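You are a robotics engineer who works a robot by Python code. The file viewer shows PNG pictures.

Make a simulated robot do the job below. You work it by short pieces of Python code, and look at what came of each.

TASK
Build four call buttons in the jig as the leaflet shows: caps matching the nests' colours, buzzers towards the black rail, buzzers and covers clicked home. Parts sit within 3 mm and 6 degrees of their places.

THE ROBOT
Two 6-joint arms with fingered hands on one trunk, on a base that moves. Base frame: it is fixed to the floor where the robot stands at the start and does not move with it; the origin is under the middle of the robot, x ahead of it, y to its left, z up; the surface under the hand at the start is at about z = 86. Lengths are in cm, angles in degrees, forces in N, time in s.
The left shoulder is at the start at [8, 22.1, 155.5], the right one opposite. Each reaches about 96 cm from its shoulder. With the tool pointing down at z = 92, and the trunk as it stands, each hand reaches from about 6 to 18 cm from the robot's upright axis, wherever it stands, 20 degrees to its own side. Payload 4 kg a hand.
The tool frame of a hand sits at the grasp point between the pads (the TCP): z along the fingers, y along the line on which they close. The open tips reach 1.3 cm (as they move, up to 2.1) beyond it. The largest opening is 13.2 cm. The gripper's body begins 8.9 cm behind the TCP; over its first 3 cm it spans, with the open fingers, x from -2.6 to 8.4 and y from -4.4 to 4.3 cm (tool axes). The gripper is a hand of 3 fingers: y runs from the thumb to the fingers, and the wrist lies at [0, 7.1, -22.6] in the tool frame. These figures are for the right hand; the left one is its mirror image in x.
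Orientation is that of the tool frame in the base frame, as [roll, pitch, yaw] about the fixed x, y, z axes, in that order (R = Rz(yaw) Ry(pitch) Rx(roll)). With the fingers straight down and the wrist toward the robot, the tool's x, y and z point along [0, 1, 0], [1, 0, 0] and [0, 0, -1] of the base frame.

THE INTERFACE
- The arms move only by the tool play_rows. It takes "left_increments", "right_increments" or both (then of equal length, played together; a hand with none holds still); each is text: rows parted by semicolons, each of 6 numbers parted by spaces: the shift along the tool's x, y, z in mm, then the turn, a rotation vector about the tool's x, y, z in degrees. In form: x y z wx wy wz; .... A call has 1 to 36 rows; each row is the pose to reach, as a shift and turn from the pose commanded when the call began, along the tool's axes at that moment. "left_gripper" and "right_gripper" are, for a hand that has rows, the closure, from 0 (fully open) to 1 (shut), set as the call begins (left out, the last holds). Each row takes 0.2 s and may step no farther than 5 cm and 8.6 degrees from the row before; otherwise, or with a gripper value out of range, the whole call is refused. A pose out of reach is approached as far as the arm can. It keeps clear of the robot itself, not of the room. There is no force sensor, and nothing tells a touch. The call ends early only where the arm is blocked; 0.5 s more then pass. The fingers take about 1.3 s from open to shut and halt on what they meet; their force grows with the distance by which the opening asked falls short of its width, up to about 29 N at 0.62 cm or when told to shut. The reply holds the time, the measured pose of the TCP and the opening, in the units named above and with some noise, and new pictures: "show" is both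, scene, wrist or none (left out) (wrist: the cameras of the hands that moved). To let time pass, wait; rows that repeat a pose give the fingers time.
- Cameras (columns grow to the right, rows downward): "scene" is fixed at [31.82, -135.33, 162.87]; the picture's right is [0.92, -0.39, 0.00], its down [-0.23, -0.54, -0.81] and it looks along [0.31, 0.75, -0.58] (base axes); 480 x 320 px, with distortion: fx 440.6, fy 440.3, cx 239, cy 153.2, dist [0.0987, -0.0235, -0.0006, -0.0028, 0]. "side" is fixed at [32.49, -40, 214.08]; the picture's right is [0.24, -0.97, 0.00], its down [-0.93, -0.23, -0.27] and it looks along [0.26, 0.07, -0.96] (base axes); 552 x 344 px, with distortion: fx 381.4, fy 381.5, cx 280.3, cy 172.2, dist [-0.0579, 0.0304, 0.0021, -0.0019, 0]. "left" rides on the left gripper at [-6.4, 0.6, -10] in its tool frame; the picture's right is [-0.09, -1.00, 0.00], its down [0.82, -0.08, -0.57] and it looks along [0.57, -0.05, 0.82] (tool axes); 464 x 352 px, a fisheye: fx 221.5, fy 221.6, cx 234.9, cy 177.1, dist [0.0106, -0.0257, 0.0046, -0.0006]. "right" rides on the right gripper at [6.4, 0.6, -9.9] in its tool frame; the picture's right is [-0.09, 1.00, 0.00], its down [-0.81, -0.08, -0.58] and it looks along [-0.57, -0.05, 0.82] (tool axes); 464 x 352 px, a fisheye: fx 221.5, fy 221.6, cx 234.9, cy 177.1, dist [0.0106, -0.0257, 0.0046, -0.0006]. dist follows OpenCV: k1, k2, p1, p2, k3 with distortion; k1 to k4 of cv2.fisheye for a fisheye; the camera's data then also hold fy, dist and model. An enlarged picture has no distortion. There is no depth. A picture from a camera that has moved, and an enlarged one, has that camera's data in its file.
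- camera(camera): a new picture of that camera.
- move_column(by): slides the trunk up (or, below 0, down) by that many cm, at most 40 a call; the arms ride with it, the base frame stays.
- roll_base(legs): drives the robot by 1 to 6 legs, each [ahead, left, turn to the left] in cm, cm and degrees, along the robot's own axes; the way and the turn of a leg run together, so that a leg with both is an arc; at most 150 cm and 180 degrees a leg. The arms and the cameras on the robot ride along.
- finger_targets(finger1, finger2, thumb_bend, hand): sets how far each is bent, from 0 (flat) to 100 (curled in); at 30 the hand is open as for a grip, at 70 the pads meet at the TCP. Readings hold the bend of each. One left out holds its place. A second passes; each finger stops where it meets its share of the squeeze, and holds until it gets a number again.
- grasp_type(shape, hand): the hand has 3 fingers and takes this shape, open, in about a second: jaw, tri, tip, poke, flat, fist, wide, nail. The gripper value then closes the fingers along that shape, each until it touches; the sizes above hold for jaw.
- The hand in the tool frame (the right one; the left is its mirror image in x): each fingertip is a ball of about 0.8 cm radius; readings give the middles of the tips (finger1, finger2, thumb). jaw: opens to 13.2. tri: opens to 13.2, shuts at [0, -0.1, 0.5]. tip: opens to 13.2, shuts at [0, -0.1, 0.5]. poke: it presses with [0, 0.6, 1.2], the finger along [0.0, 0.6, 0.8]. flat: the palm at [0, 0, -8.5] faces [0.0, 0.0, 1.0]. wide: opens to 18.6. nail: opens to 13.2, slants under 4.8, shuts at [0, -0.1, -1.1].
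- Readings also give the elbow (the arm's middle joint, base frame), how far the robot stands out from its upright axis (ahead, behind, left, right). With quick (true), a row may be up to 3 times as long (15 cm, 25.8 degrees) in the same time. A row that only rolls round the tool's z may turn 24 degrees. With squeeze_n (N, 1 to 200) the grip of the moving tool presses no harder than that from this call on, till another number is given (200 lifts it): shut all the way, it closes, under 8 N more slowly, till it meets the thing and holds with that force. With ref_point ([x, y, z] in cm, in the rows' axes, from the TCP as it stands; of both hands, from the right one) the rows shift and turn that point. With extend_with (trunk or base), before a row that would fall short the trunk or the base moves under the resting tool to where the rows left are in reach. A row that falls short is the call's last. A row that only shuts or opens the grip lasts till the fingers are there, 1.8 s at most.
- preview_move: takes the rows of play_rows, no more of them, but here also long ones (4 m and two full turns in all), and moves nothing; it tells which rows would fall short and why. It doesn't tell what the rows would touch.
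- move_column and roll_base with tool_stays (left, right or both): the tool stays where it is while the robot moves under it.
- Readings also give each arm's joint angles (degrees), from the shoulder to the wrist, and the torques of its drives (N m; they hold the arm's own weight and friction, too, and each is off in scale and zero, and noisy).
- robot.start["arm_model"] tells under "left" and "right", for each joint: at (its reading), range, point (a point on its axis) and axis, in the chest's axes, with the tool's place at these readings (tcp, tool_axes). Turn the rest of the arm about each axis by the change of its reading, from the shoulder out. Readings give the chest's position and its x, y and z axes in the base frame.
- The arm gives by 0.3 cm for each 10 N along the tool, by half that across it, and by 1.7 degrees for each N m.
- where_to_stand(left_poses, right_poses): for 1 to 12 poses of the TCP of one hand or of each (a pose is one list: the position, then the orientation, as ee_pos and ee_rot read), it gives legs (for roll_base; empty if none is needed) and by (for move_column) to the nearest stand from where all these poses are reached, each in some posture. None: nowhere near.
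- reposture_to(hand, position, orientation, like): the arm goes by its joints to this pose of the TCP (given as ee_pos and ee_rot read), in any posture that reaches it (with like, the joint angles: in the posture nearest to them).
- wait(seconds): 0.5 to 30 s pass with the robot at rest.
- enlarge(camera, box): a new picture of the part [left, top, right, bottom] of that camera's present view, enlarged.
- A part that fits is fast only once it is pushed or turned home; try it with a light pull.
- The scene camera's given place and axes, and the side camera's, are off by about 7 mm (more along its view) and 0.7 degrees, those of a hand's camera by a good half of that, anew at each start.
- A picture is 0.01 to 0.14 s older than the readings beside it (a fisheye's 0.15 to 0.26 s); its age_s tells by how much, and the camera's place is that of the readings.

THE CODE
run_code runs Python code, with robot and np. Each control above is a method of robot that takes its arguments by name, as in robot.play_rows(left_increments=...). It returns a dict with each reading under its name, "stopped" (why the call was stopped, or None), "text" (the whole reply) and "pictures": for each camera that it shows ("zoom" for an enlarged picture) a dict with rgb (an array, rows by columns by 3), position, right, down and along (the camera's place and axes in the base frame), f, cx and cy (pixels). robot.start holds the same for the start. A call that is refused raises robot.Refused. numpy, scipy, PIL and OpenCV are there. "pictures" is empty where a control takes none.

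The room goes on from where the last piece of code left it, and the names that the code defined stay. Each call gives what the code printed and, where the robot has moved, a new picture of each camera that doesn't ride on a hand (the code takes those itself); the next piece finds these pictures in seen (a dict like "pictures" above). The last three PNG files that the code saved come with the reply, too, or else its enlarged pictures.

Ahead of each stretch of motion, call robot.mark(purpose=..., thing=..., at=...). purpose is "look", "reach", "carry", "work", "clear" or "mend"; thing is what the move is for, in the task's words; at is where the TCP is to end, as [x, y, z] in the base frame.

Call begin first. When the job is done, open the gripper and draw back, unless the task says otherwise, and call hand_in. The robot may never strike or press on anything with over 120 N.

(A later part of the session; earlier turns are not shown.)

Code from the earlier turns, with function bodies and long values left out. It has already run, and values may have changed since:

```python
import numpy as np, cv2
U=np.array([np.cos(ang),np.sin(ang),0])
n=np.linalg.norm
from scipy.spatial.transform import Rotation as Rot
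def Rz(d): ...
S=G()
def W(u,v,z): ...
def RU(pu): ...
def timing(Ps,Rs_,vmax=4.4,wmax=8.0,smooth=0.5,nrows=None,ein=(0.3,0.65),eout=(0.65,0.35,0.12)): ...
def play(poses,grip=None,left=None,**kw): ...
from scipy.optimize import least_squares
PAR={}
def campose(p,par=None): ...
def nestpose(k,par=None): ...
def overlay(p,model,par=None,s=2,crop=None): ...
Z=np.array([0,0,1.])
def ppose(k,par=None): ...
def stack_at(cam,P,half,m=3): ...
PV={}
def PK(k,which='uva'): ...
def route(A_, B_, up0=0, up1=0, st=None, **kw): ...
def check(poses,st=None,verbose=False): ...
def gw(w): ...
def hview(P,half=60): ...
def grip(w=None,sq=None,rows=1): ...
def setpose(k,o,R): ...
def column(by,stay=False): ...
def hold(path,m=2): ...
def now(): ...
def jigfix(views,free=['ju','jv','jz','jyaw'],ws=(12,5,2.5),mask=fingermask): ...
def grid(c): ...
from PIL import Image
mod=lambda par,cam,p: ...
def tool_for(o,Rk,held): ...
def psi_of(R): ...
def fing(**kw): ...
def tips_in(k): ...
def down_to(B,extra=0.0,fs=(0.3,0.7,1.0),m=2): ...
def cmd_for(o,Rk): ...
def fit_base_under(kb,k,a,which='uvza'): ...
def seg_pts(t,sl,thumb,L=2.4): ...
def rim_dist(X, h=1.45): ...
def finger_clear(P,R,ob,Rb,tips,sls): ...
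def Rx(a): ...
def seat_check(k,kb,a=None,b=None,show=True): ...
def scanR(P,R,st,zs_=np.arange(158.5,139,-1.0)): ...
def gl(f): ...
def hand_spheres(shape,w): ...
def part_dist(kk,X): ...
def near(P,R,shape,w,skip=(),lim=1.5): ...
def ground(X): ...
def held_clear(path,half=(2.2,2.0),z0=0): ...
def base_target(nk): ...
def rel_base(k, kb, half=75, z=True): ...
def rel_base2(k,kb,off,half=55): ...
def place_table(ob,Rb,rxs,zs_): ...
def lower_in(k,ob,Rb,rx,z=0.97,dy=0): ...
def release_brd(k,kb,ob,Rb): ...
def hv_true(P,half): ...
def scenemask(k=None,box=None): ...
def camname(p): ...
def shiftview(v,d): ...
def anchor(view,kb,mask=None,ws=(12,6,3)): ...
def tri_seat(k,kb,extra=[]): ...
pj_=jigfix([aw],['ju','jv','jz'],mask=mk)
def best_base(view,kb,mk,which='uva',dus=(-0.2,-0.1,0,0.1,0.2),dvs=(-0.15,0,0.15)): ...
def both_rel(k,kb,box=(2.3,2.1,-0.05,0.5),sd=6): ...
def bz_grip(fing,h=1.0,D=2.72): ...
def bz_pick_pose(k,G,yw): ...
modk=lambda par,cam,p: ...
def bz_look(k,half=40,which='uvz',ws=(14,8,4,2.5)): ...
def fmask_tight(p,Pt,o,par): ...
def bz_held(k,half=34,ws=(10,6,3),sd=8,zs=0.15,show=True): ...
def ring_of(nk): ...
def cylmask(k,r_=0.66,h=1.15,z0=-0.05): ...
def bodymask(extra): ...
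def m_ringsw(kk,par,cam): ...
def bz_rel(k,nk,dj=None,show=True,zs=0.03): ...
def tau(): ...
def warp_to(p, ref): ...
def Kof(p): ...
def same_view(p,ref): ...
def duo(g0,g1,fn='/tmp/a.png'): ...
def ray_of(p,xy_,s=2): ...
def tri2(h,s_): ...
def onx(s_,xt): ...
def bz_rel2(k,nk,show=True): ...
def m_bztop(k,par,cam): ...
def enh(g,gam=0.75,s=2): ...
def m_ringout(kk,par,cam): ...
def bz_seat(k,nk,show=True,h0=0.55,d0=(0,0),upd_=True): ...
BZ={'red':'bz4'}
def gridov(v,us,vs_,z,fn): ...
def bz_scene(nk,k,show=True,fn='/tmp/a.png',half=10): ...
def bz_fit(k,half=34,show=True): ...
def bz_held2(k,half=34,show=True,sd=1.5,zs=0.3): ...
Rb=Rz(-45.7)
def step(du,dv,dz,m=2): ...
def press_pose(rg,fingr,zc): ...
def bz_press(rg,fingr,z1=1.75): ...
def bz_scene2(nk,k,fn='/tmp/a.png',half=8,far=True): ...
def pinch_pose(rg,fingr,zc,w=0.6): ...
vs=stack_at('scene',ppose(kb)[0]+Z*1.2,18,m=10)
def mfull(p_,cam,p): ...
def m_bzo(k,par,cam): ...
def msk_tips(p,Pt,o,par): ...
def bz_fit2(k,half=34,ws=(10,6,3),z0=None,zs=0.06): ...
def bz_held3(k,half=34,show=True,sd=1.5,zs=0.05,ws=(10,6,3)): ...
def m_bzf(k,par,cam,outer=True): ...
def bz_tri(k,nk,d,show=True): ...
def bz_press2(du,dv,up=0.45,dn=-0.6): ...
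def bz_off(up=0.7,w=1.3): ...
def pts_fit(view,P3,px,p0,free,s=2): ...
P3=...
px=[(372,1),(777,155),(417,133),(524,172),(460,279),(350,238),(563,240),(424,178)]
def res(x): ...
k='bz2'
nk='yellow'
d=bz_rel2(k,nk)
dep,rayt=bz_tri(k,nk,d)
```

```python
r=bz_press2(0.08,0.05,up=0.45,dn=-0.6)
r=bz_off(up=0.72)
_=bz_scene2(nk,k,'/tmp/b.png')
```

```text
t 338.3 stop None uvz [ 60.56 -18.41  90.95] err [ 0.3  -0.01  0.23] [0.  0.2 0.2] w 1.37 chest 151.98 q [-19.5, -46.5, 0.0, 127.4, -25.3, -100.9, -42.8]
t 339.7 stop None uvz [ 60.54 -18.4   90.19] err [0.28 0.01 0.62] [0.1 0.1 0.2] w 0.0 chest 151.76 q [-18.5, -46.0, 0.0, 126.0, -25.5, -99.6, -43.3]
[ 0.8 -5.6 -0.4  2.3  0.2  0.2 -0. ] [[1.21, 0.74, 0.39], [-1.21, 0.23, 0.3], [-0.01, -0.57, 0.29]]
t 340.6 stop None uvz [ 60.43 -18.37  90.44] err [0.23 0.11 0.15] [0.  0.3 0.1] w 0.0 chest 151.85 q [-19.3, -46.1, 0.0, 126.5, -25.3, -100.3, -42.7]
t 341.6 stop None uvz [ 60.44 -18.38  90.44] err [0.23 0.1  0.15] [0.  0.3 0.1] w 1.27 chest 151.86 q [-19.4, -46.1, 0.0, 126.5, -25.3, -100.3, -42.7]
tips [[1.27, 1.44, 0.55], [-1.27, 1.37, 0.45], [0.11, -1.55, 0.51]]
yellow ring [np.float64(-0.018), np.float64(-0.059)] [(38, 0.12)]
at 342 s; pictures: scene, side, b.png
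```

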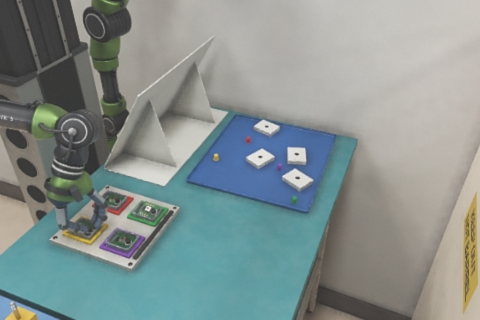

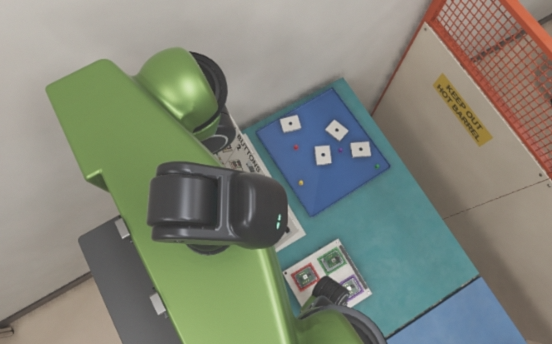

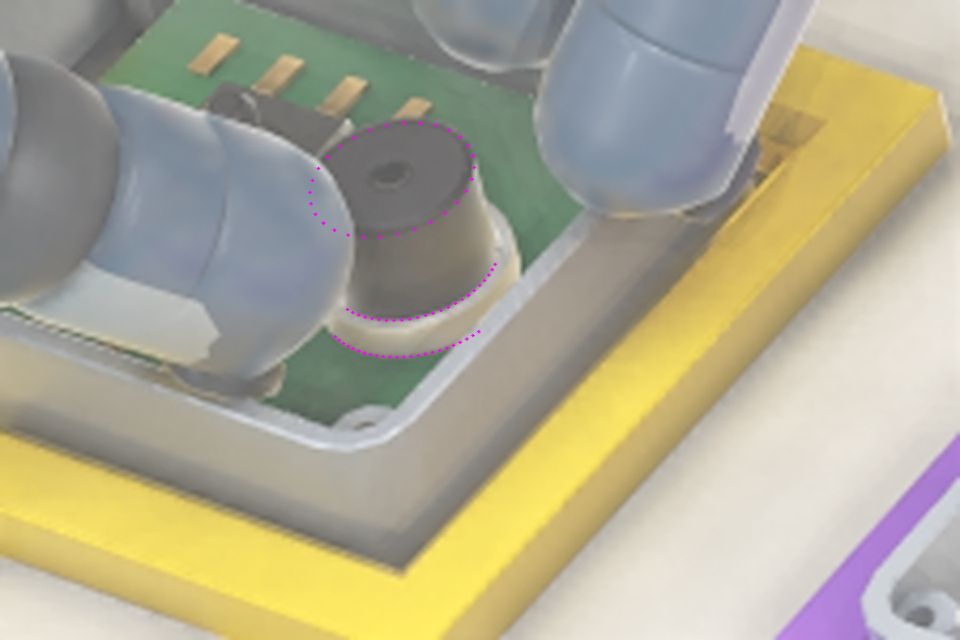

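```python
PAR['brd1_u']-=0.018;PAR['brd1_v']-=0.059;BZ['yellow']='bz2';setpose('bz2',ring_of('yellow')+Z*0.52,Rb)
zs_=np.array([158.5,156,154,152,150,147,144]);
def cap_grip(fg,h=1.05): return bz_grip(fg,h,D=2.64)
def yaw_for(fg,psi): return psi-64 if fg==1 else psi+64
print(' '*16,' '.join('%4.0f'%z for z in zs_))
for kk in ['red','yellow','purple','green']:
    for psi in (-140,-115,-90,-65,-40,-15,10,35,60,90):
        P,R=bz_pick_pose(kk,cap_grip(2),yaw_for(2,psi));row=scanR(P,R,S.st,zs_)
        if any(c.isdigit() for c in row):
            P1,R1=bz_pick_pose(kk,cap_grip(1),yaw_for(1,psi));print('%-7s psi%5.0f'%(kk,psi),row,'f2',near(P,R,'jaw',1.4,(kk,),0.8),'f1',near(P1,R1,'jaw',1.4,(kk,),0.8))
print()
for nk_ in ['red','green','purple','yellow']:
    for psi in (-140,-115,-90,-65,-40,-15,10,35,60,90,115):
        P,R=tool_for(nestpose(nk_)[0]+Z*1.9,Rz(yaw_for(2,psi)-45.7),cap_grip(2));row=scanR(P,R,S.st,zs_)
        if any(c.isdigit() for c in row): print('N%-6s psi%5.0f'%(nk_,psi),row)
```

```text
158  156  154  152  150  147  144
red     psi -140  1.4 -0.6 -2.2 -3.2 -2.9 -2.1 -1.1 f2 {} f1 {}
red     psi -115  2.3  0.1    j    j    j    j    j f2 {} f1 {}
red     psi  -90  4.1  1.5 -0.2 -1.3 -1.4 -0.4  0.5 f2 {} f1 {}
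red     psi  -65  7.5  4.1  1.8  0.1 -0.8 -1.0 -0.9 f2 {} f1 {}
red     psi  -40    r  8.7  5.0  2.4  0.4 -1.3 -2.4 f2 {} f1 {}
red     psi  -15    r    r    r  6.6  3.1 -0.0 -1.9 f2 {} f1 {}
red     psi   10    r    r    r    r    r  2.2 -0.1 f2 {} f1 {}
red     psi   35    r    r    r    r    r  4.1    j f2 {} f1 {}
red     psi   60    r    r    r    r    r  3.9    j f2 {} f1 {}
red     psi   90    r    r    r    r    r  0.6    j f2 {} f1 {}
yellow  psi -140 -2.0 -1.9 -1.6 -1.2 -0.8 -0.4  0.2 f2 {} f1 {}
yellow  psi -115 -0.3 -0.3 -0.1  0.2  0.6    j    j f2 {} f1 {}
yellow  psi  -90  1.0  0.9  1.1  1.4  1.8  2.4  3.0 f2 {} f1 {}
yellow  psi  -65  2.0  1.7  1.8  2.0  2.3  2.7  3.2 f2 {} f1 {}
yellow  psi  -40  1.4  0.8  0.7  1.0  1.4  2.1  2.9 f2 {} f1 {}
yellow  psi  -15  1.7  0.7  0.4  0.4  0.9  1.7    j f2 {} f1 {}
yellow  psi   10  1.9  0.2 -0.6    j    j    j    j f2 {} f1 {}
yellow  psi   35  2.0 -0.1    j    j    j    j    j f2 {} f1 {}
yellow  psi   60  1.4    j    j    j    j    j    j f2 {} f1 {}
yellow  psi   90 -0.1 -2.0    j    j    j    j    j f2 {} f1 {}
purple  psi -115  8.0  6.1  5.1  4.5  4.0  3.6  4.0 f2 {} f1 {}
purple  psi  -90  9.9  7.9  6.4  5.5  4.4  3.6  3.7 f2 {'cov2': 0.78, 'cov4': 0.65} f1 {}
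purple  psi  -65    r  9.9  8.7  6.9  5.6  4.1  3.6 f2 {'cov4': 0.45} f1 {}
purple  psi  -40    r    r    r  9.9  7.6  5.5  4.1 f2 {'cov4': 0.68} f1 {}
purple  psi  -15    r    r    r    r  9.9  7.5  5.3 f2 {} f1 {'cov4': 0.75}
purple  psi   10    r    r    r    r    r  9.8    j f2 {'cov2': 0.23} f1 {'cov4': 0.46}
purple  psi   60    r    r    r    r    r  8.2    j f2 {} f1 {'cov2': 0.65}
purple  psi   90    r    r    r    r  7.8  3.6    j f2 {'cov2': 0.69, 'cov3': 0.59} f1 {'cov2': 0.43}
green   psi -140  9.9  9.8  9.0  8.2  7.7  7.5  7.9 f2 {} f1 {}
green   psi -115  9.9  9.9  9.9  9.0  8.3  7.9  8.2 f2 {} f1 {}
green   psi  -90  9.9  9.9  9.9  9.9  9.3  8.5  8.4 f2 {} f1 {}
green   psi  -65    r    r  9.9  9.9  9.9  9.5  9.0 f2 {} f1 {}
green   psi  -40    r    r    r  9.9  9.9  9.9  9.7 f2 {} f1 {}
green   psi  -15    r    r    r    r    r  9.9    j f2 {} f1 {}
green   psi   10    r    r    r    r    r  9.9    j f2 {} f1 {}
green   psi   35    r    r    r    r    r  9.9    j f2 {} f1 {}
green   psi   60    r    r    r    r  9.9  9.5    j f2 {} f1 {}
green   psi   90    r    r    r  9.9  8.1  6.1  4.9 f2 {} f1 {}

Nred    psi -140  7.6  7.6  7.6  7.6  7.6  7.6  7.6
Nred    psi -115  7.2  7.2  7.2  7.2  7.2  7.2  7.2
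Nred    psi  -90  6.8  6.8  6.8  6.8  6.8  6.8  6.8
Nred    psi  -65  6.4  6.4  6.4  6.4  6.4  6.4  6.4
Nred    psi  -40  6.2  6.2  6.2  6.2  6.2  6.2  6.2
Nred    psi  -15  3.7  3.7  3.7  3.7    j    j    j
Nred    psi   10  1.6    j    j    j    j    j    j
Nred    psi   90  0.2    j    j    j    j    j    j
Nred    psi  115  2.4  2.4  2.4    j    j    j    j
Ngreen  psi -140  9.9  9.9  9.9  9.9  9.9  9.9  9.9
Ngreen  psi -115  9.9  9.9  9.9  9.9  9.9  9.9  9.9
Ngreen  psi  -90  9.9  9.9  9.9  9.9  9.9  9.9  9.9
Ngreen  psi  -65  9.9  9.9  9.9  9.9  9.9  9.9  9.9
Ngreen  psi  -40  9.9  9.9  9.9    j    j    j    j
Ngreen  psi   90  1.1  1.1  1.1    j    j    j    j
Ngreen  psi  115  0.5  0.5  0.5  0.5  0.5  0.5  0.5
Npurple psi   60  9.9  9.9  9.9    j    j    j    j
Npurple psi   90  9.9  9.9  9.9  9.9  9.9  9.9  9.9
Npurple psi  115  9.9  9.9  9.9  9.9  9.9  9.9  9.9
Nyellow psi   10  9.9    j    j    j    j    j    j
Nyellow psi   35  9.9  9.9    j    j    j    j    j
Nyellow psi   60  9.3  9.3  9.3  9.3    j    j    j
Nyellow psi   90  9.5  9.5  9.5  9.5  9.5  9.5  9.5
Nyellow psi  115  9.9  9.9  9.9  9.9  9.9  9.9  9.9
at 342 s; pictures: none, as the robot has not moved
```

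```python
def brd_dist(X,par):
    o,Rk=ppose('brd2',par);q=(X-o)@Rk
    box=lambda c,h:n(np.maximum(np.abs(q-c)-h,0),axis=1)
    cyl=lambda c,r_,z0,z1:np.hypot(np.maximum(n(q[:,:2]-c,axis=1)-r_,0),np.maximum(np.maximum(q[:,2]-z1,z0-q[:,2]),0))
    return dict(plate=box([0,0,0.08],[2.21,1.98,0.08]),sw=box([0,0,0.6],[0.57,0.57,0.45]),stem=cyl([0,0],0.2,1,1.54),bz=cyl([1.46,0],0.6,0.16,1.36))
def tips_nom(w): y0=0.8+0.5*w;return [np.array([1.2,y0,0.48]),np.array([-1.2,y0,0.48]),np.array([0,-y0-0.05,0.42])]
def nail_pts(t,i):
    s=np.radians(52 if i<2 else 38);sg=1 if i<2 else -1;al=np.array([0,-sg*np.sin(s),np.cos(s)]);do=np.array([0,sg*np.cos(s),np.sin(s)])
    return np.array([t+do*0.88+al*l+[x,0,0] for l in (-0.5,0,0.55) for x in (-0.5,0,0.5)])
def cage_report(P,R,w,par):
    ob,Rb4=ppose('base4',par)
    for i,t in enumerate(tips_nom(w)):
        c=P+R@t;L=P+seg_pts(t,(52,52,38)[i],i==2)@R.T;N=P+nail_pts(t,i)@R.T
        print(['f1','f2','th'][i],(Rb4.T@(c-ob)).round(2),{a_:round(float(v.min()-(0.8,0.8,0.85)[i]),2) for a_,v in brd_dist(L,par).items()},'nail',round(float(min(v.min() for v in brd_dist(N,par).values())),2),'wall',round(float(rim_dist((L-ob)@Rb4).min()-0.8),2),round(float(rim_dist((N-ob)@Rb4).min()),2))
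ob,Rb4=ppose('base4');wq=1.7
for psi,z in [(-50,2.6)]:
    R=RU(psi);R=Rot.from_rotvec(np.radians(4)*U).as_matrix()@R
    P=ob+Rb4@np.array([0.25,1.40,z+0.05])-R@tips_nom(wq)[2];cage_report(P,R,wq,PAR);C0=(P,R)
print(scanR(*C0,S.st,zs_))
st2=(*S.st[:3],156.5);P,R=S.cmd['right'];A_=(P+Z*(156.5-151.86),R);Hv=(C0[0]+Z*1.3,C0[1])
path=timing(*route(A_,Hv,0,1.2,st=st2,zmin=91.0,wtilt=0.3),vmax=4.0)
Q=check(path,st2,verbose=True)
```

```text
f1 [ 3.32 -0.39  2.46] {'plate': 0.86, 'sw': 1.69, 'stem': 2.0, 'bz': 0.17} nail 0.76 wall 0.26 0.01
f2 [ 1.48 -1.93  2.36] {'plate': 1.01, 'sw': 0.73, 'stem': 1.06, 'bz': 0.39} nail 0.76 wall 0.13 0.0
th [0.25 1.4  2.65] {'plate': 0.16, 'sw': 0.17, 'stem': 0.54, 'bz': 0.81} nail 0.0 wall 0.6 0.27
 9.9  9.9  9.9  9.9    j    j    j
0 [ 60.3 -18.5  94.9] [ -17.  -46.  126.  -25. -100.  -42.] c12.1 w56.2 s8.2 low92.2 tilt10
1 [ 60.1 -18.2  94.9] [ -17.  -46.  126.  -23. -103.  -38.] c11.9 w56.1 s8.2 low92.2 tilt10
2 [ 59.8 -17.6  94.7] [ -17.  -45.  126.  -19. -106.  -31.] c11.8 w55.9 s8.2 low92.0 tilt9
3 [ 59.6 -17.   94.5] [ -17.  -44.  125.  -15. -108.  -24.] c11.7 w55.9 s8.1 low91.7 tilt10
4 [ 59.5 -16.3  94.2] [ -17.  -44.  125.  -10. -109.  -17.] c11.6 w55.9 s8.1 low91.5 tilt10
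5 [ 59.5 -15.6  94. ] [ -16.  -43.  124.   -6. -110.   -9.] c11.0 w55.7 s8.0 low91.2 tilt10
6 [ 59.7 -14.8  93.9] [ -16.  -43.  124.   -1. -110.   -2.] c9.8 w54.6 s8.0 low91.1 tilt11
7 [ 60.1 -14.1  93.8] [ -16.  -42.  124.    3. -110.    6.] c8.7 w53.6 s7.9 low91.0 tilt11
8 [ 60.6 -13.3  93.9] [ -15.  -41.  123.    8. -110.   13.] c7.8 w52.7 s7.9 low91.0 tilt11
9 [ 61.4 -12.5  94. ] [ -15.  -40.  123.   12. -110.   21.] c7.3 w51.8 s7.8 low91.2 tilt11
10 [ 62.3 -11.6  94.1] [ -14.  -38.  122.   17. -110.   28.] c7.3 w51.1 s7.8 low91.4 tilt10
11 [ 63.5 -10.7  94.3] [ -13.  -36.  122.   21. -110.   35.] c7.8 w50.5 s7.3 low91.6 tilt9
12 [64.9 -9.8 94.4] [ -12.  -34.  120.   25. -110.   42.] c8.9 w50.1 s6.6 low91.9 tilt7
13 [66.4 -9.  94.4] [ -10.  -31.  118.   30. -110.   49.] c9.6 w50.0 s5.8 low91.8 tilt5
14 [68.1 -8.3 93.9] [  -8.  -27.  115.   34. -110.   55.] c10.2 w50.1 s5.1 low91.4 tilt4
15 [69.2 -8.  93.1] [  -6.  -25.  112.   36. -109.   57.] c11.1 w50.5 s4.8 low90.6 tilt3
16 [69.8 -7.9 92.1] [  -5.  -24.  109.   37. -108.   58.] c11.9 w50.7 s4.8 low89.6 tilt4
17 [70.  -7.9 91.7] [  -5.  -23.  108.   37. -107.   58.] c12.2 w50.8 s4.8 low89.2 tilt4
18 rows; leaflet 7.3 wall 50.0 self 4.8 jmargin 4.9 J4min 108 low 89.2 tilt 11 dq 8
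at 342 s; pictures: none, as the robot has not moved
```

```python
pics=[]
def scan(nm,v,dep=0):
    if isinstance(v,dict) and 'rgb' in v: pics.append((nm,v))
    elif isinstance(v,dict) and dep<2 and len(v)<40:
        for kk,x in v.items(): scan(f'{nm}[{kk}]',x,dep+1)
    elif isinstance(v,(list,tuple)) and dep<2 and len(v)<40:
        for i,x in enumerate(v): scan(f'{nm}[{i}]',x,dep+1)
for nm,v in list(globals().items()):
    if nm not in('pics','LOG','PAR'): scan(nm,v)
print(len(pics))
th=[]
for i,(nm,v) in enumerate(pics[:96]):
    im=cv2.resize(v['rgb'],(150,120));cv2.putText(im,str(i),(2,14),0,0.5,(255,255,0),1);th.append(im)
while len(th)%8: th.append(np.zeros_like(th[0]))
Image.fromarray(np.vstack([np.hstack(th[i:i+8]) for i in range(0,len(th),8)])).save('/tmp/a.png');print([(i,nm) for i,(nm,v) in enumerate(pics)])
```

```text
196
[(0, 'seen[scene]'), (1, 'seen[side]'), (2, 'ref'), (3, 'side_mat[0]'), (4, 'side_mat[1]'), (5, 'side_mat[2]'), (6, 'side_mat[3]'), (7, 'side_mat[4]'), (8, 'side_mat[5]'), (9, 'scene_mat[0]'), (10, 'scene_mat[1]'), (11, 'scene_mat[2]'), (12, 'scene_mat[3]'), (13, 'scene_mat[4]'), (14, 'scene_mat[5]'), (15, 'scene_mat[6]'), (16, 'scene_mat[7]'), (17, 'scene_mat[8]'), (18, 'scene_jig[0]'), (19, 'scene_jig[1]'), (20, 'scene_jig[2]'), (21, 'scene_jig[3]'), (22, 'scene_jig[4]'), (23, 'scene_jig[5]'), (24, 'side_jig[0]'), (25, 'side_jig[1]'), (26, 'side_jig[2]'), (27, 'side_jig[3]'), (28, 'S0'), (29, 'a'), (30, 'b'), (31, 'SJ'), (32, 'CJ'), (33, 'sc'), (34, 'sd'), (35, 'p'), (36, 'A'), (37, 'C'), (38, 'F1'), (39, 'F2'), (40, 'F3'), (41, 'Lz'), (42, 'v'), (43, 'La'), (44, 'V0[0]'), (45, 'V0[1]'), (46, 'V0[2]'), (47, 'V1[0]'), (48, 'V1[1]'), (49, 'V1[2]'), (50, 'V1[3]'), (51, 'V1t[0]'), (52, 'V1t[1]'), (53, 'V1t[2]'), (54, 'V1t[3]'), (55, 'SJ2[0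]'), (56, 'CJ2[0]'), (57, 'views[0]'), (58, 'views[1]'), (59, 'views[2]'), (60, 'views[3]'), (61, 'views[4]'), (62, 'views[5]'), (63, 'views[6]'), (64, 'views[7]'), (65, 'views[8]'), (66, 'views[9]'), (67, 'views[10]'), (68, 'views[11]'), (69, 'views[12]'), (70, 'views[13]'), (71, 'views[14]'), (72, 'views[15]'), (73, 'views[16]'), (74, 'views[17]'), (75, 'views[18]'), (76, 'VF[0]'), (77, 'VF[1]'), (78, 'sil[0][0]'), (79, 'sil[1][0]'), (80, 'sil[2][0]'), (81, 'data[0][0]'), (82, 'data[1][0]'), (83, 'data[2][0]'), (84, 'data[3][0]'), (85, 'data[4][0]'), (86, 'data[5][0]'), (87, 'data[6][0]'), (88, 'data[7][0]'), (89, 'data[8][0]'), (90, 'data[9][0]'), (91, 'data[10][0]'), (92, 'data[11][0]'), (93, 'data[12][0]'), (94, 'data[13][0]'), (95, 'data[14][0]'), (96, 'data[15][0]'), (97, 'data[16][0]'), (98, 'data[17][0]'), (99, 'data[18][0]'), (100, 'Sraw'), (101, 'Sc'), (102, 'PV[base1][0]'), (103, 'PV[base1][1]'), (104, 'PV[base2][0]'), (105, 'PV[base2][1]'), (106, 'PV[base3][0]'), (107, 'PV[base3][1]'), (108, 'PV[base4][0]'), (109, 'PV[base4][1]'), (110, 'PV[cov1][0]'), (111, 'PV[cov1][1]'), (112, 'PV[cov2][0]'), (113, 'PV[cov2][1]'), (114, 'PV[cov3][0]'), (115, 'PV[cov3][1]'), (116, 'PV[cov4][0]'), (117, 'PV[cov4][1]'), (118, 'PV[brd1][0]'), (119, 'PV[brd1][1]'), (120, 'PV[brd2][0]'), (121, 'PV[brd2][1]'), (122, 'PV[brd3][0]'), (123, 'PV[brd3][1]'), (124, 'PV[brd4][0]'), (125, 'PV[brd4][1]'), (126, 'PV[bz1][0]'), (127, 'PV[bz1][1]'), (128, 'PV[bz2][0]'), (129, 'PV[bz2][1]'), (130, 'PV[bz3][0]'), (131, 'PV[bz3][1]'), (132, 'PV[bz4][0]'), (133, 'PV[bz4][1]'), (134, 'PV[red][0]'), (135, 'PV[red][1]'), (136, 'PV[yellow][0]'), (137, 'PV[yellow][1]'), (138, 'PV[purple][0]'), (139, 'PV[purple][1]'), (140, 'PV[green][0]'), (141, 'PV[green][1]'), (142, 'zl'), (143, 'zl2'), (144, 'V2[0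]'), (145, 'V2[1]'), (146, 'V3[0]'), (147, 'V3[1]'), (148, 'za'), (149, 'zb'), (150, 'zz'), (151, 'zz2'), (152, 'v2'), (153, 'va'), (154, 'V4[0]'), (155, 'V4[1]'), (156, 'V4[2]'), (157, 'V4[3]'), (158, 'vs'), (159, 'vr'), (160, 'zs4[0]'), (161, 'zs4[1]'), (162, 'zs4[2]'), (163, 'zs4[3]'), (164, 'zs4[4]'), (165, 'za2'), (166, 'vj[0]'), (167, 'vj[1]'), (168, 'z1'), (169, 'z2'), (170, 'z3'), (171, 'vb'), (172, 'a3'), (173, 'full'), (174, 'vh'), (175, 'vg'), (176, 'vh2'), (177, 'vz'), (178, 'v1'), (179, 'aw'), (180, 'az'), (181, 'a0'), (182, 'a1_'), (183, 'a2_'), (184, 'a_new'), (185, 'rr[pictures][right]'), (186, 'ah'), (187, 'vsb'), (188, 'vz2'), (189, 'aref'), (190, 's0'), (191, 'h0_'), (192, 's1'), (193, 'h1_'), (194, 'vd'), (195, 'hg')]
at 342 s; pictures: a.png
```

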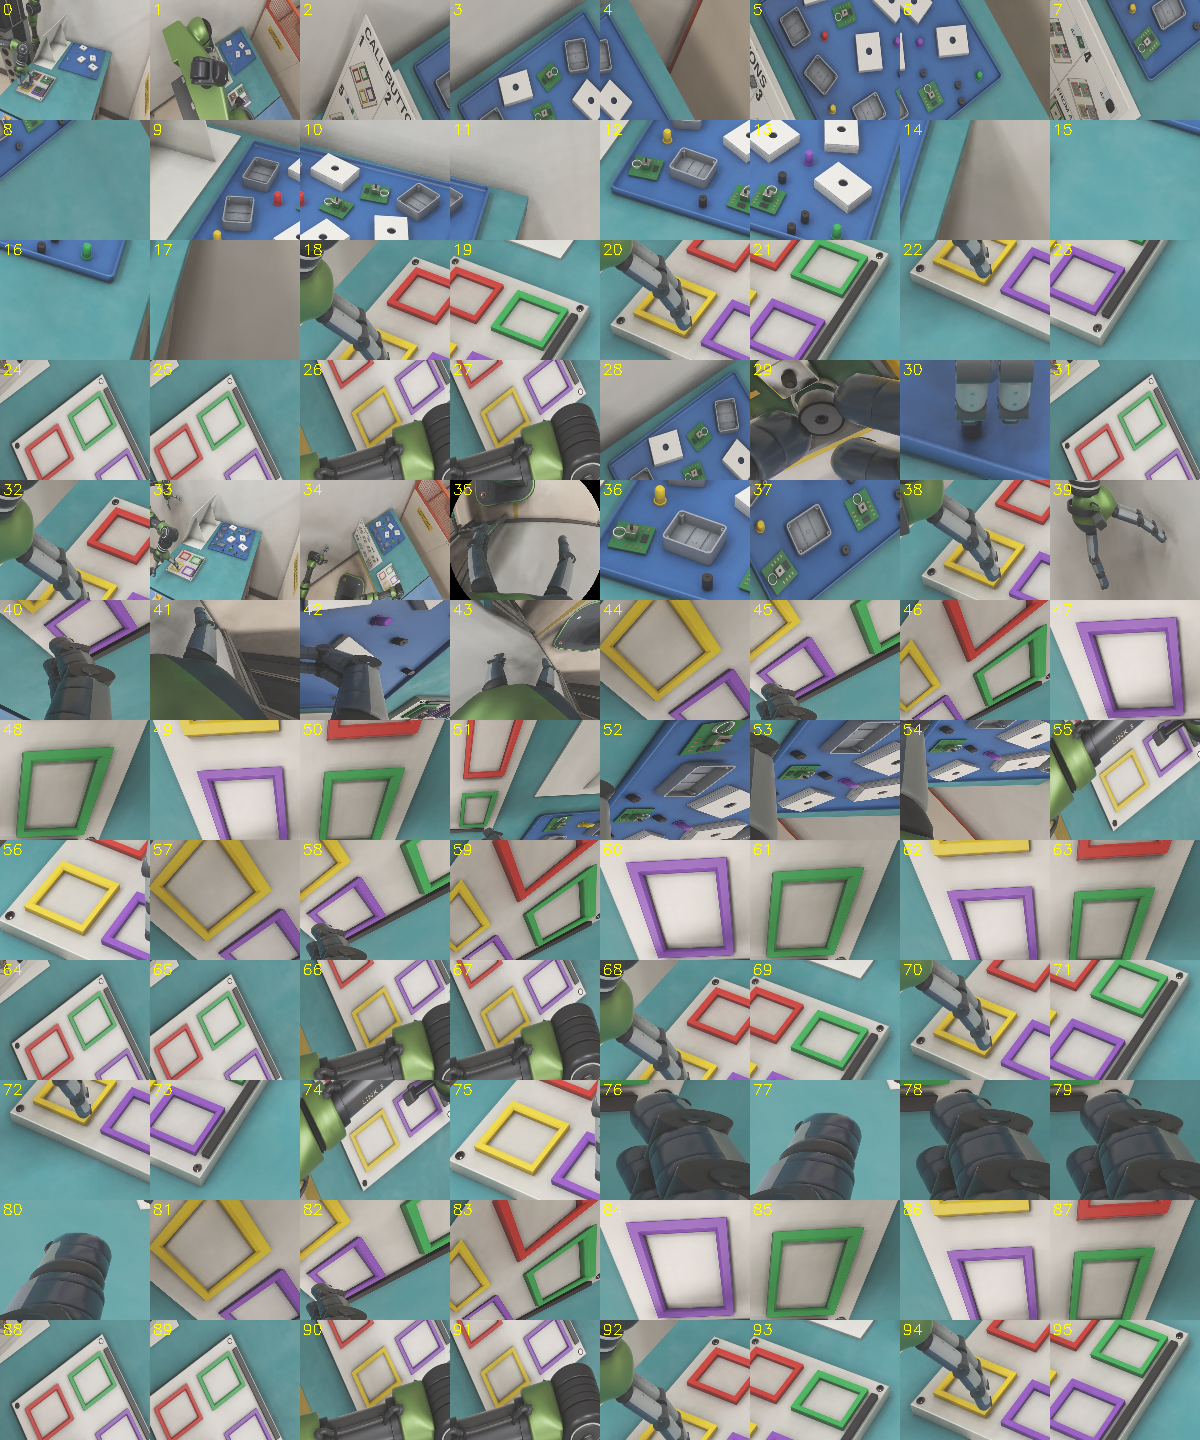

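```python
def big(v,w=640,h=440): return cv2.resize(enh(v['rgb'],0.85,1),(w,h),interpolation=cv2.INTER_CUBIC)
Image.fromarray(np.vstack([np.hstack([big(PV['base3'][0]),big(PV['base3'][1])]),np.hstack([big(PV['base1'][0]),big(PV['base1'][1])])])).save('/tmp/a.png')
th=[]
for i,(nm,v) in list(enumerate(pics))[142:178]:
    im=cv2.resize(v['rgb'],(200,180));cv2.putText(im,str(i),(2,14),0,0.5,(255,255,0),1);th.append(im)
Image.fromarray(np.vstack([np.hstack(th[i:i+6]) for i in range(0,len(th),6)])).save('/tmp/b.png')
```

```text
at 342 s; pictures: a.png, b.png
```

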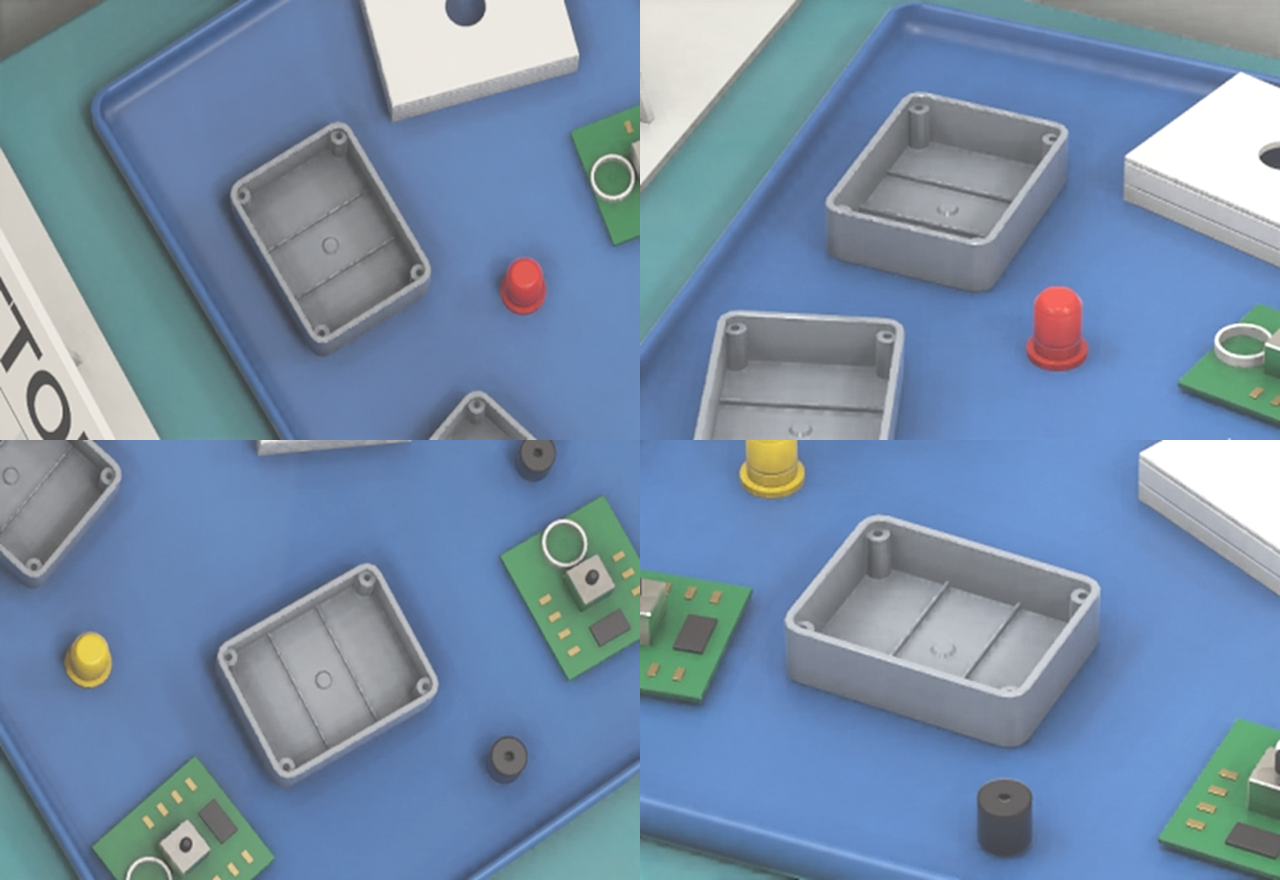

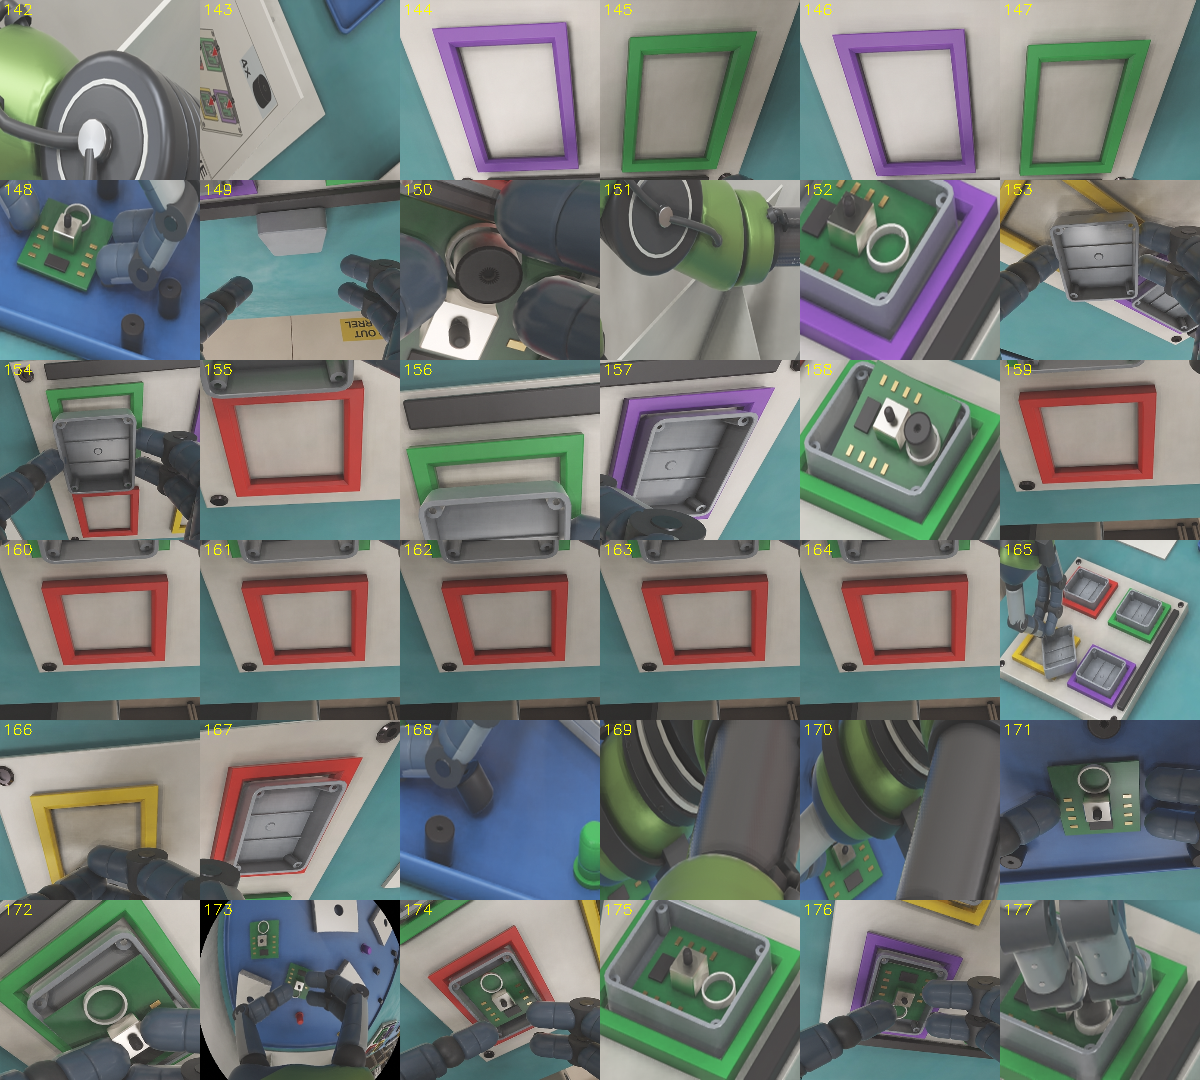

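View /workdir/runs/start0/leafr.png

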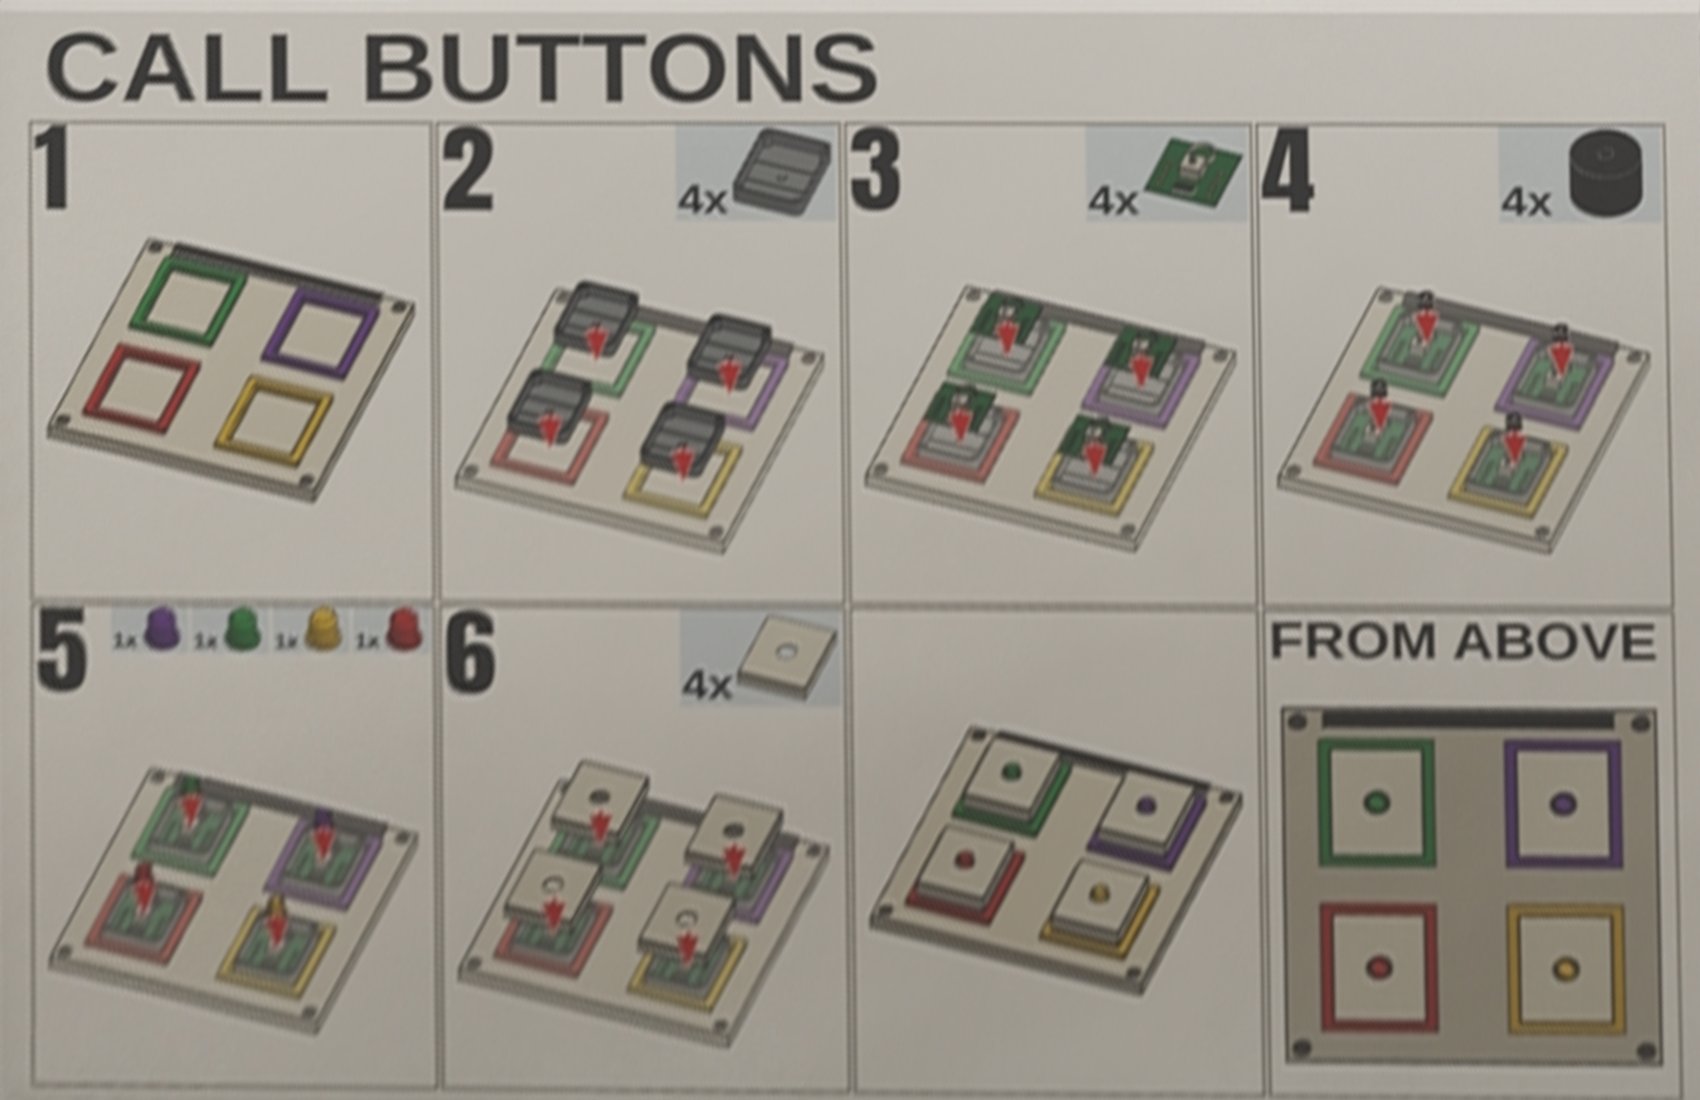

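```python
wq=2.9
def cage_pose(psi,th_pos,tilt,w):
    R=RU(psi);t=tips_nom(w);e=R@(t[0]-t[2]);e[2]=0;e/=n(e);R=Rot.from_rotvec(np.radians(tilt)*np.cross(e,Z)).as_matrix()@R
    ob,Rb4=ppose('base4');return (ob+Rb4@np.array(th_pos)-R@t[2],R)
C0=cage_pose(-59,(0.15,3.15,2.38),4.5,wq);cage_report(*C0,wq,PAR);print()
C1=(C0[0]+W(-0.63,-0.8,0),C0[1]);cage_report(*C1,wq,PAR)
P,R=S.cmd['right'];by=156.5-S.r['chest position'][2]
robot.mark(purpose='clear',thing='buzzer',at=(P+Z*by).round(1).tolist())
S.st=(*S.st[:3],S.r['chest position'][2]);r=column(by);S.st=(*S.st[:3],S.r['chest position'][2])
Hv=(C0[0]+Z*1.3,C0[1])
path=timing(*route(S.cmd['right'],Hv,0,1.0,zmin=91.0,wtilt=0.3),vmax=4.0);Q=check(path);assert Q is not None
robot.mark(purpose='mend',thing='board',at=C0[0].round(1).tolist())
r=play(hold(path,3),grip=gw(wq));print(r['right_fingertips'])
aw=hview(ob+Z*1.2,115);pj=jigfix([aw],['ju','jv','jz'],mask=bodymask(fmask_tight));dj=W(*[pj['j'+x]-PAR['j'+x] for x in 'uvz'])
hg=shiftview(hview(ob+Z*1.5+dj,70),dj)
Image.fromarray(overlay(hg,mfull,PAR,2)).save('/tmp/a.png')
Image.fromarray(enh(stack_at('scene',ob+Z*1.8,20,m=6)['rgb'],0.9)).save('/tmp/b.png')
```

```text
f1 [ 3.51 -0.13  2.69] {'plate': 1.06, 'sw': 1.89, 'stem': 2.19, 'bz': 0.4} nail 0.9 wall 0.54 0.28
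f2 [ 1.45 -1.37  2.64] {'plate': 1.1, 'sw': 0.44, 'stem': 0.62, 'bz': 0.02} nail 0.6 wall 0.61 0.38
th [0.15 3.15 2.38] {'plate': 0.34, 'sw': 1.73, 'stem': 2.19, 'bz': 2.16} nail 1.02 wall 0.46 0.84

f1 [ 2.88 -0.93  2.69] {'plate': 1.07, 'sw': 1.41, 'stem': 1.66, 'bz': 0.08} nail 0.88 wall 0.44 0.22
f2 [ 0.82 -2.16  2.64] {'plate': 1.34, 'sw': 0.93, 'stem': 1.02, 'bz': 0.87} nail 1.16 wall 0.39 0.17
th [-0.48  2.35  2.38] {'plate': -0.27, 'sw': 0.98, 'stem': 1.52, 'bz': 1.89} nail 0.37 wall 0.13 0.04
t 342.9 stop None uvz [ 60.62 -18.35  95.06] err [ 0.38 -0.01  0.13] [0.  0.3 0.1] w 1.33 chest 156.39 q [-19.4, -46.0, 0.0, 126.4, -25.3, -100.4, -42.7]
19 rows; leaflet 7.0 wall 49.1 self 6.6 jmargin 4.9 J4min 112 low 89.2 tilt 11 dq 8
t 347.4 stop None uvz [70.22 -6.52 91.73] err [ 0.38 -0.04  0.06] [-0.1  0.1 -0.1] w 2.89 chest 156.39 q [-15.4, -25.6, 0.0, 111.5, 34.4, -94.6, 74.4]
[[1.16, 2.19, 0.52], [-1.14, 2.2, 0.55], [0.08, -2.39, 0.46]]
jig shift {'ju': -0.274, 'jv': -0.136, 'jz': -0.112} [(245, 0.15)]
at 347 s; pictures: scene, side, a.png, b.png
```

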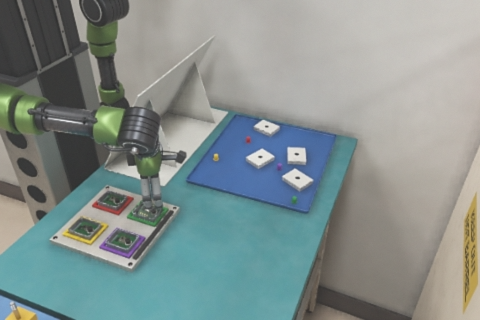

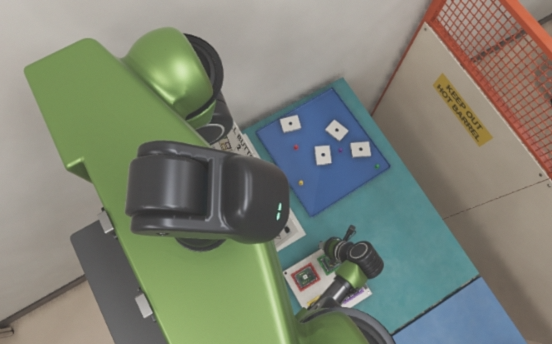

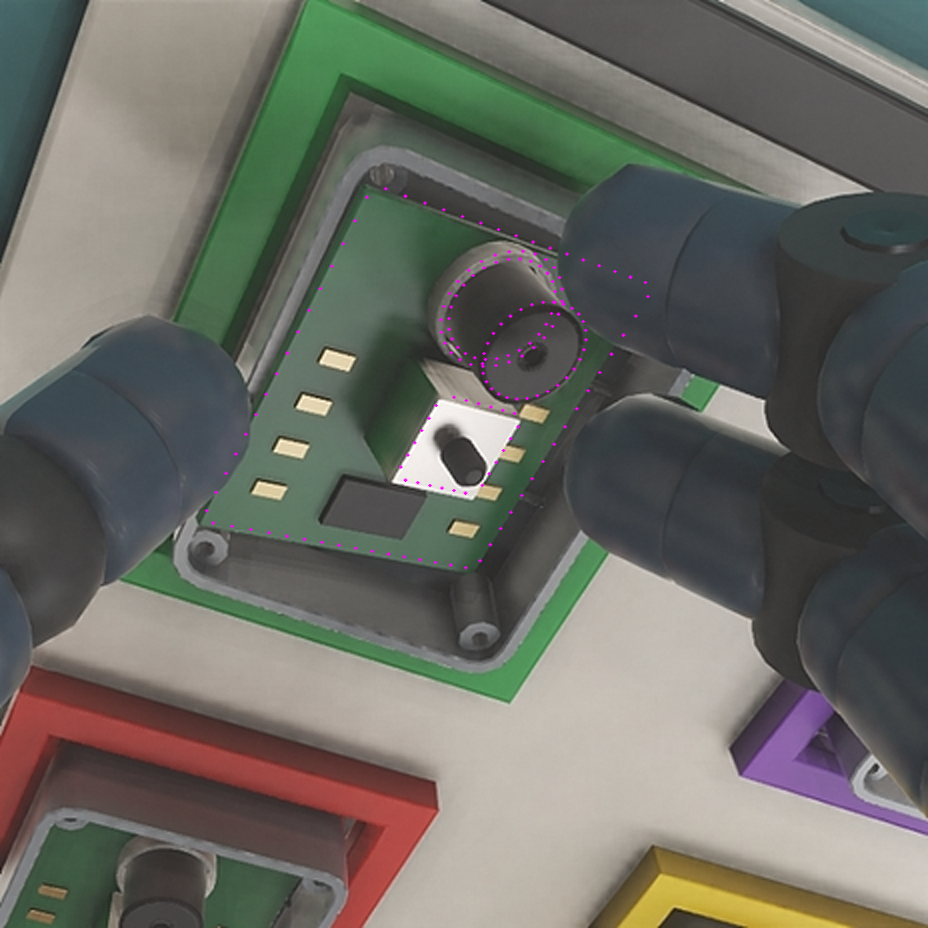

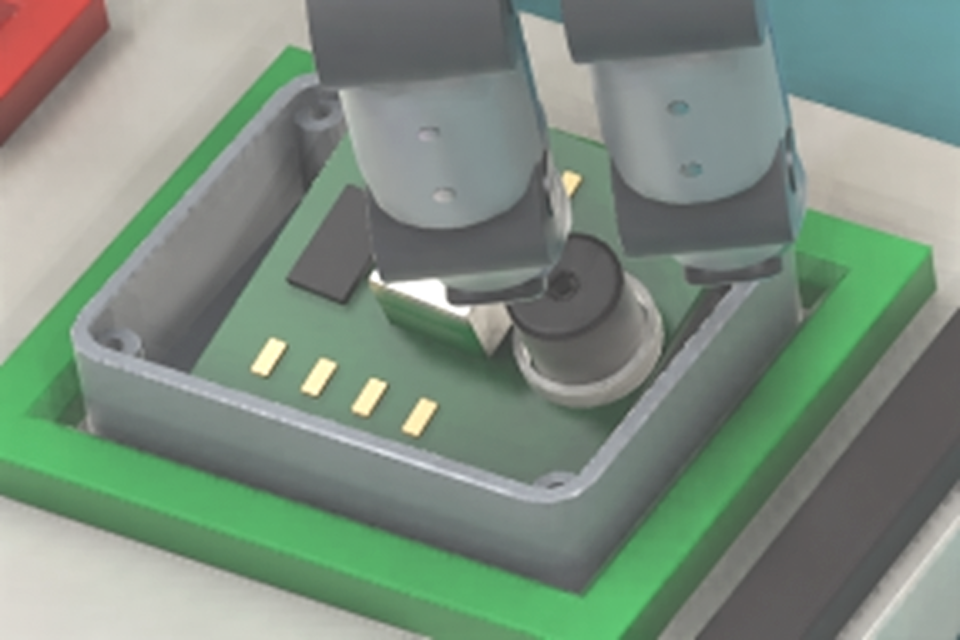

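```python
kb='base4';kr='brd2'
def prj(v,X): o_,Rc=campose(v);return (pj_(o_,Rc,v,X)+.5)*2-.5
Ph=[(2.21,1.98,.16),(-2.21,1.98,.16),(-2.21,-1.98,.16),(1.46,0,1.34),(.57,.57,1.05),(.57,-.57,1.05),(-.57,-.57,1.05),(-.57,.57,1.05)]
ph=[(366,187),(200,523),(476,570),(532,354),(438,398),(520,418),(472,499),(390,483)]
pb=best_base(hg,kb,bodymask(fmask_tight),'uva');PAR.update(pb)
pbs=best_base(vs,kb,None,'uv');vs_=shiftview(vs,W(pbs[kb+'_u']-PAR[kb+'_u'],pbs[kb+'_v']-PAR[kb+'_v'],0))
fr=PK(kr,['u','v','z','a','rx','ry'])
def res(x):
    par=dict(PAR);par.update(zip(fr,x));o,R=ppose(kr,par)
    return np.r_[(prj(vs_,o+np.array(P3)@R.T)-np.array(px)).ravel(),(prj(hg,o+np.array(Ph)@R.T)-np.array(ph)).ravel()]
r_=least_squares(res,[PAR[f] for f in fr]);print(r_.x.round(2),r_.fun.round(1));PAR.update(zip(fr,r_.x))
ob,Rb4=ppose(kb);o,Rk=ppose(kr)
for c in [(-2.21,-1.98,0),(2.21,-1.98,0),(2.21,1.98,0),(-2.21,1.98,0),(1.46,0,1.36)]: print(c,(Rb4.T@(o+Rk@np.array(c)-ob)).round(2))
print('posts px',prj(hg,ob+np.array([(-2.55,1.85,1.35),(-2.55,-1.85,1.35),(2.55,1.85,1.35)])@Rb4.T).round(0))
Image.fromarray(overlay(hg,mfull,PAR,2)).save('/tmp/a.png')
P,R=now();P=P-dj;print('now');cage_report(P,R,wq,PAR);print('down');cage_report(P+W(-0.3,-0.3,-1.4),R,wq,PAR);print('end');cage_report(P+W(-0.95,-0.95,-1.45),R,wq,PAR)
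```

```text
base hand [np.float64(-0.023), np.float64(-0.033), np.float64(-0.171)] [(51, 0.58)]
base scene [np.float64(0.023), np.float64(0.033)] [(61, 0.48)]
[68.85 -7.72 88.39 -1.94 17.93  2.24] [-1.2  0.9 -1.7 -1.5 -0.3  0.7 -1.9  1.6 -2.3 -2.8  2.  -2.3  2.1  0.5
 -0.6 -0.1  1.7  0.6  0.4  0.7 -2.3  1.3 -1.4  0.3  0.3 -1.8  0.5 -0.5
  0.9 -2.4  1.3 -3.7]
(-2.21, -1.98, 0) [-2.03 -1.53  0.47]
(2.21, -1.98, 0) [ 2.38 -1.65  0.3 ]
(2.21, 1.98, 0) [2.53 2.12 1.52]
(-2.21, 1.98, 0) [-1.88  2.23  1.69]
(1.46, 0, 1.36) [ 1.75 -0.17  2.23]
posts px [[209. 552.]
 [480. 642.]
 [386. 184.]]
now
f1 [3.8  0.04 4.1 ] {'plate': 2.42, 'sw': 2.76, 'stem': 2.9, 'bz': 1.56} nail 1.44 wall 1.97 1.7
f2 [ 1.74 -1.19  4.06] {'plate': 2.46, 'sw': 1.72, 'stem': 1.47, 'bz': 1.26} nail 1.1 wall 1.97 1.66
th [0.44 3.32 3.79] {'plate': 1.51, 'sw': 2.4, 'stem': 2.7, 'bz': 2.59} nail 1.55 wall 1.75 1.67
down
f1 [ 3.5  -0.26  2.7 ] {'plate': 1.19, 'sw': 1.96, 'stem': 2.22, 'bz': 0.46} nail 0.99 wall 0.55 0.29
f2 [ 1.44 -1.49  2.66] {'plate': 1.21, 'sw': 0.6, 'stem': 0.77, 'bz': 0.2} nail 0.76 wall 0.56 0.28
th [0.14 3.02 2.39] {'plate': 0.24, 'sw': 1.6, 'stem': 2.02, 'bz': 2.01} nail 0.85 wall 0.38 0.71
end
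f1 [ 2.85 -0.91  2.65] {'plate': 1.1, 'sw': 1.42, 'stem': 1.67, 'bz': 0.12} nail 0.91 wall 0.4 0.18
f2 [ 0.79 -2.14  2.61] {'plate': 1.35, 'sw': 0.96, 'stem': 1.05, 'bz': 0.91} nail 1.17 wall 0.36 0.14
th [-0.51  2.37  2.34] {'plate': -0.26, 'sw': 0.96, 'stem': 1.49, 'bz': 1.86} nail 0.36 wall 0.09 0.06
at 347 s; pictures: a.png
```

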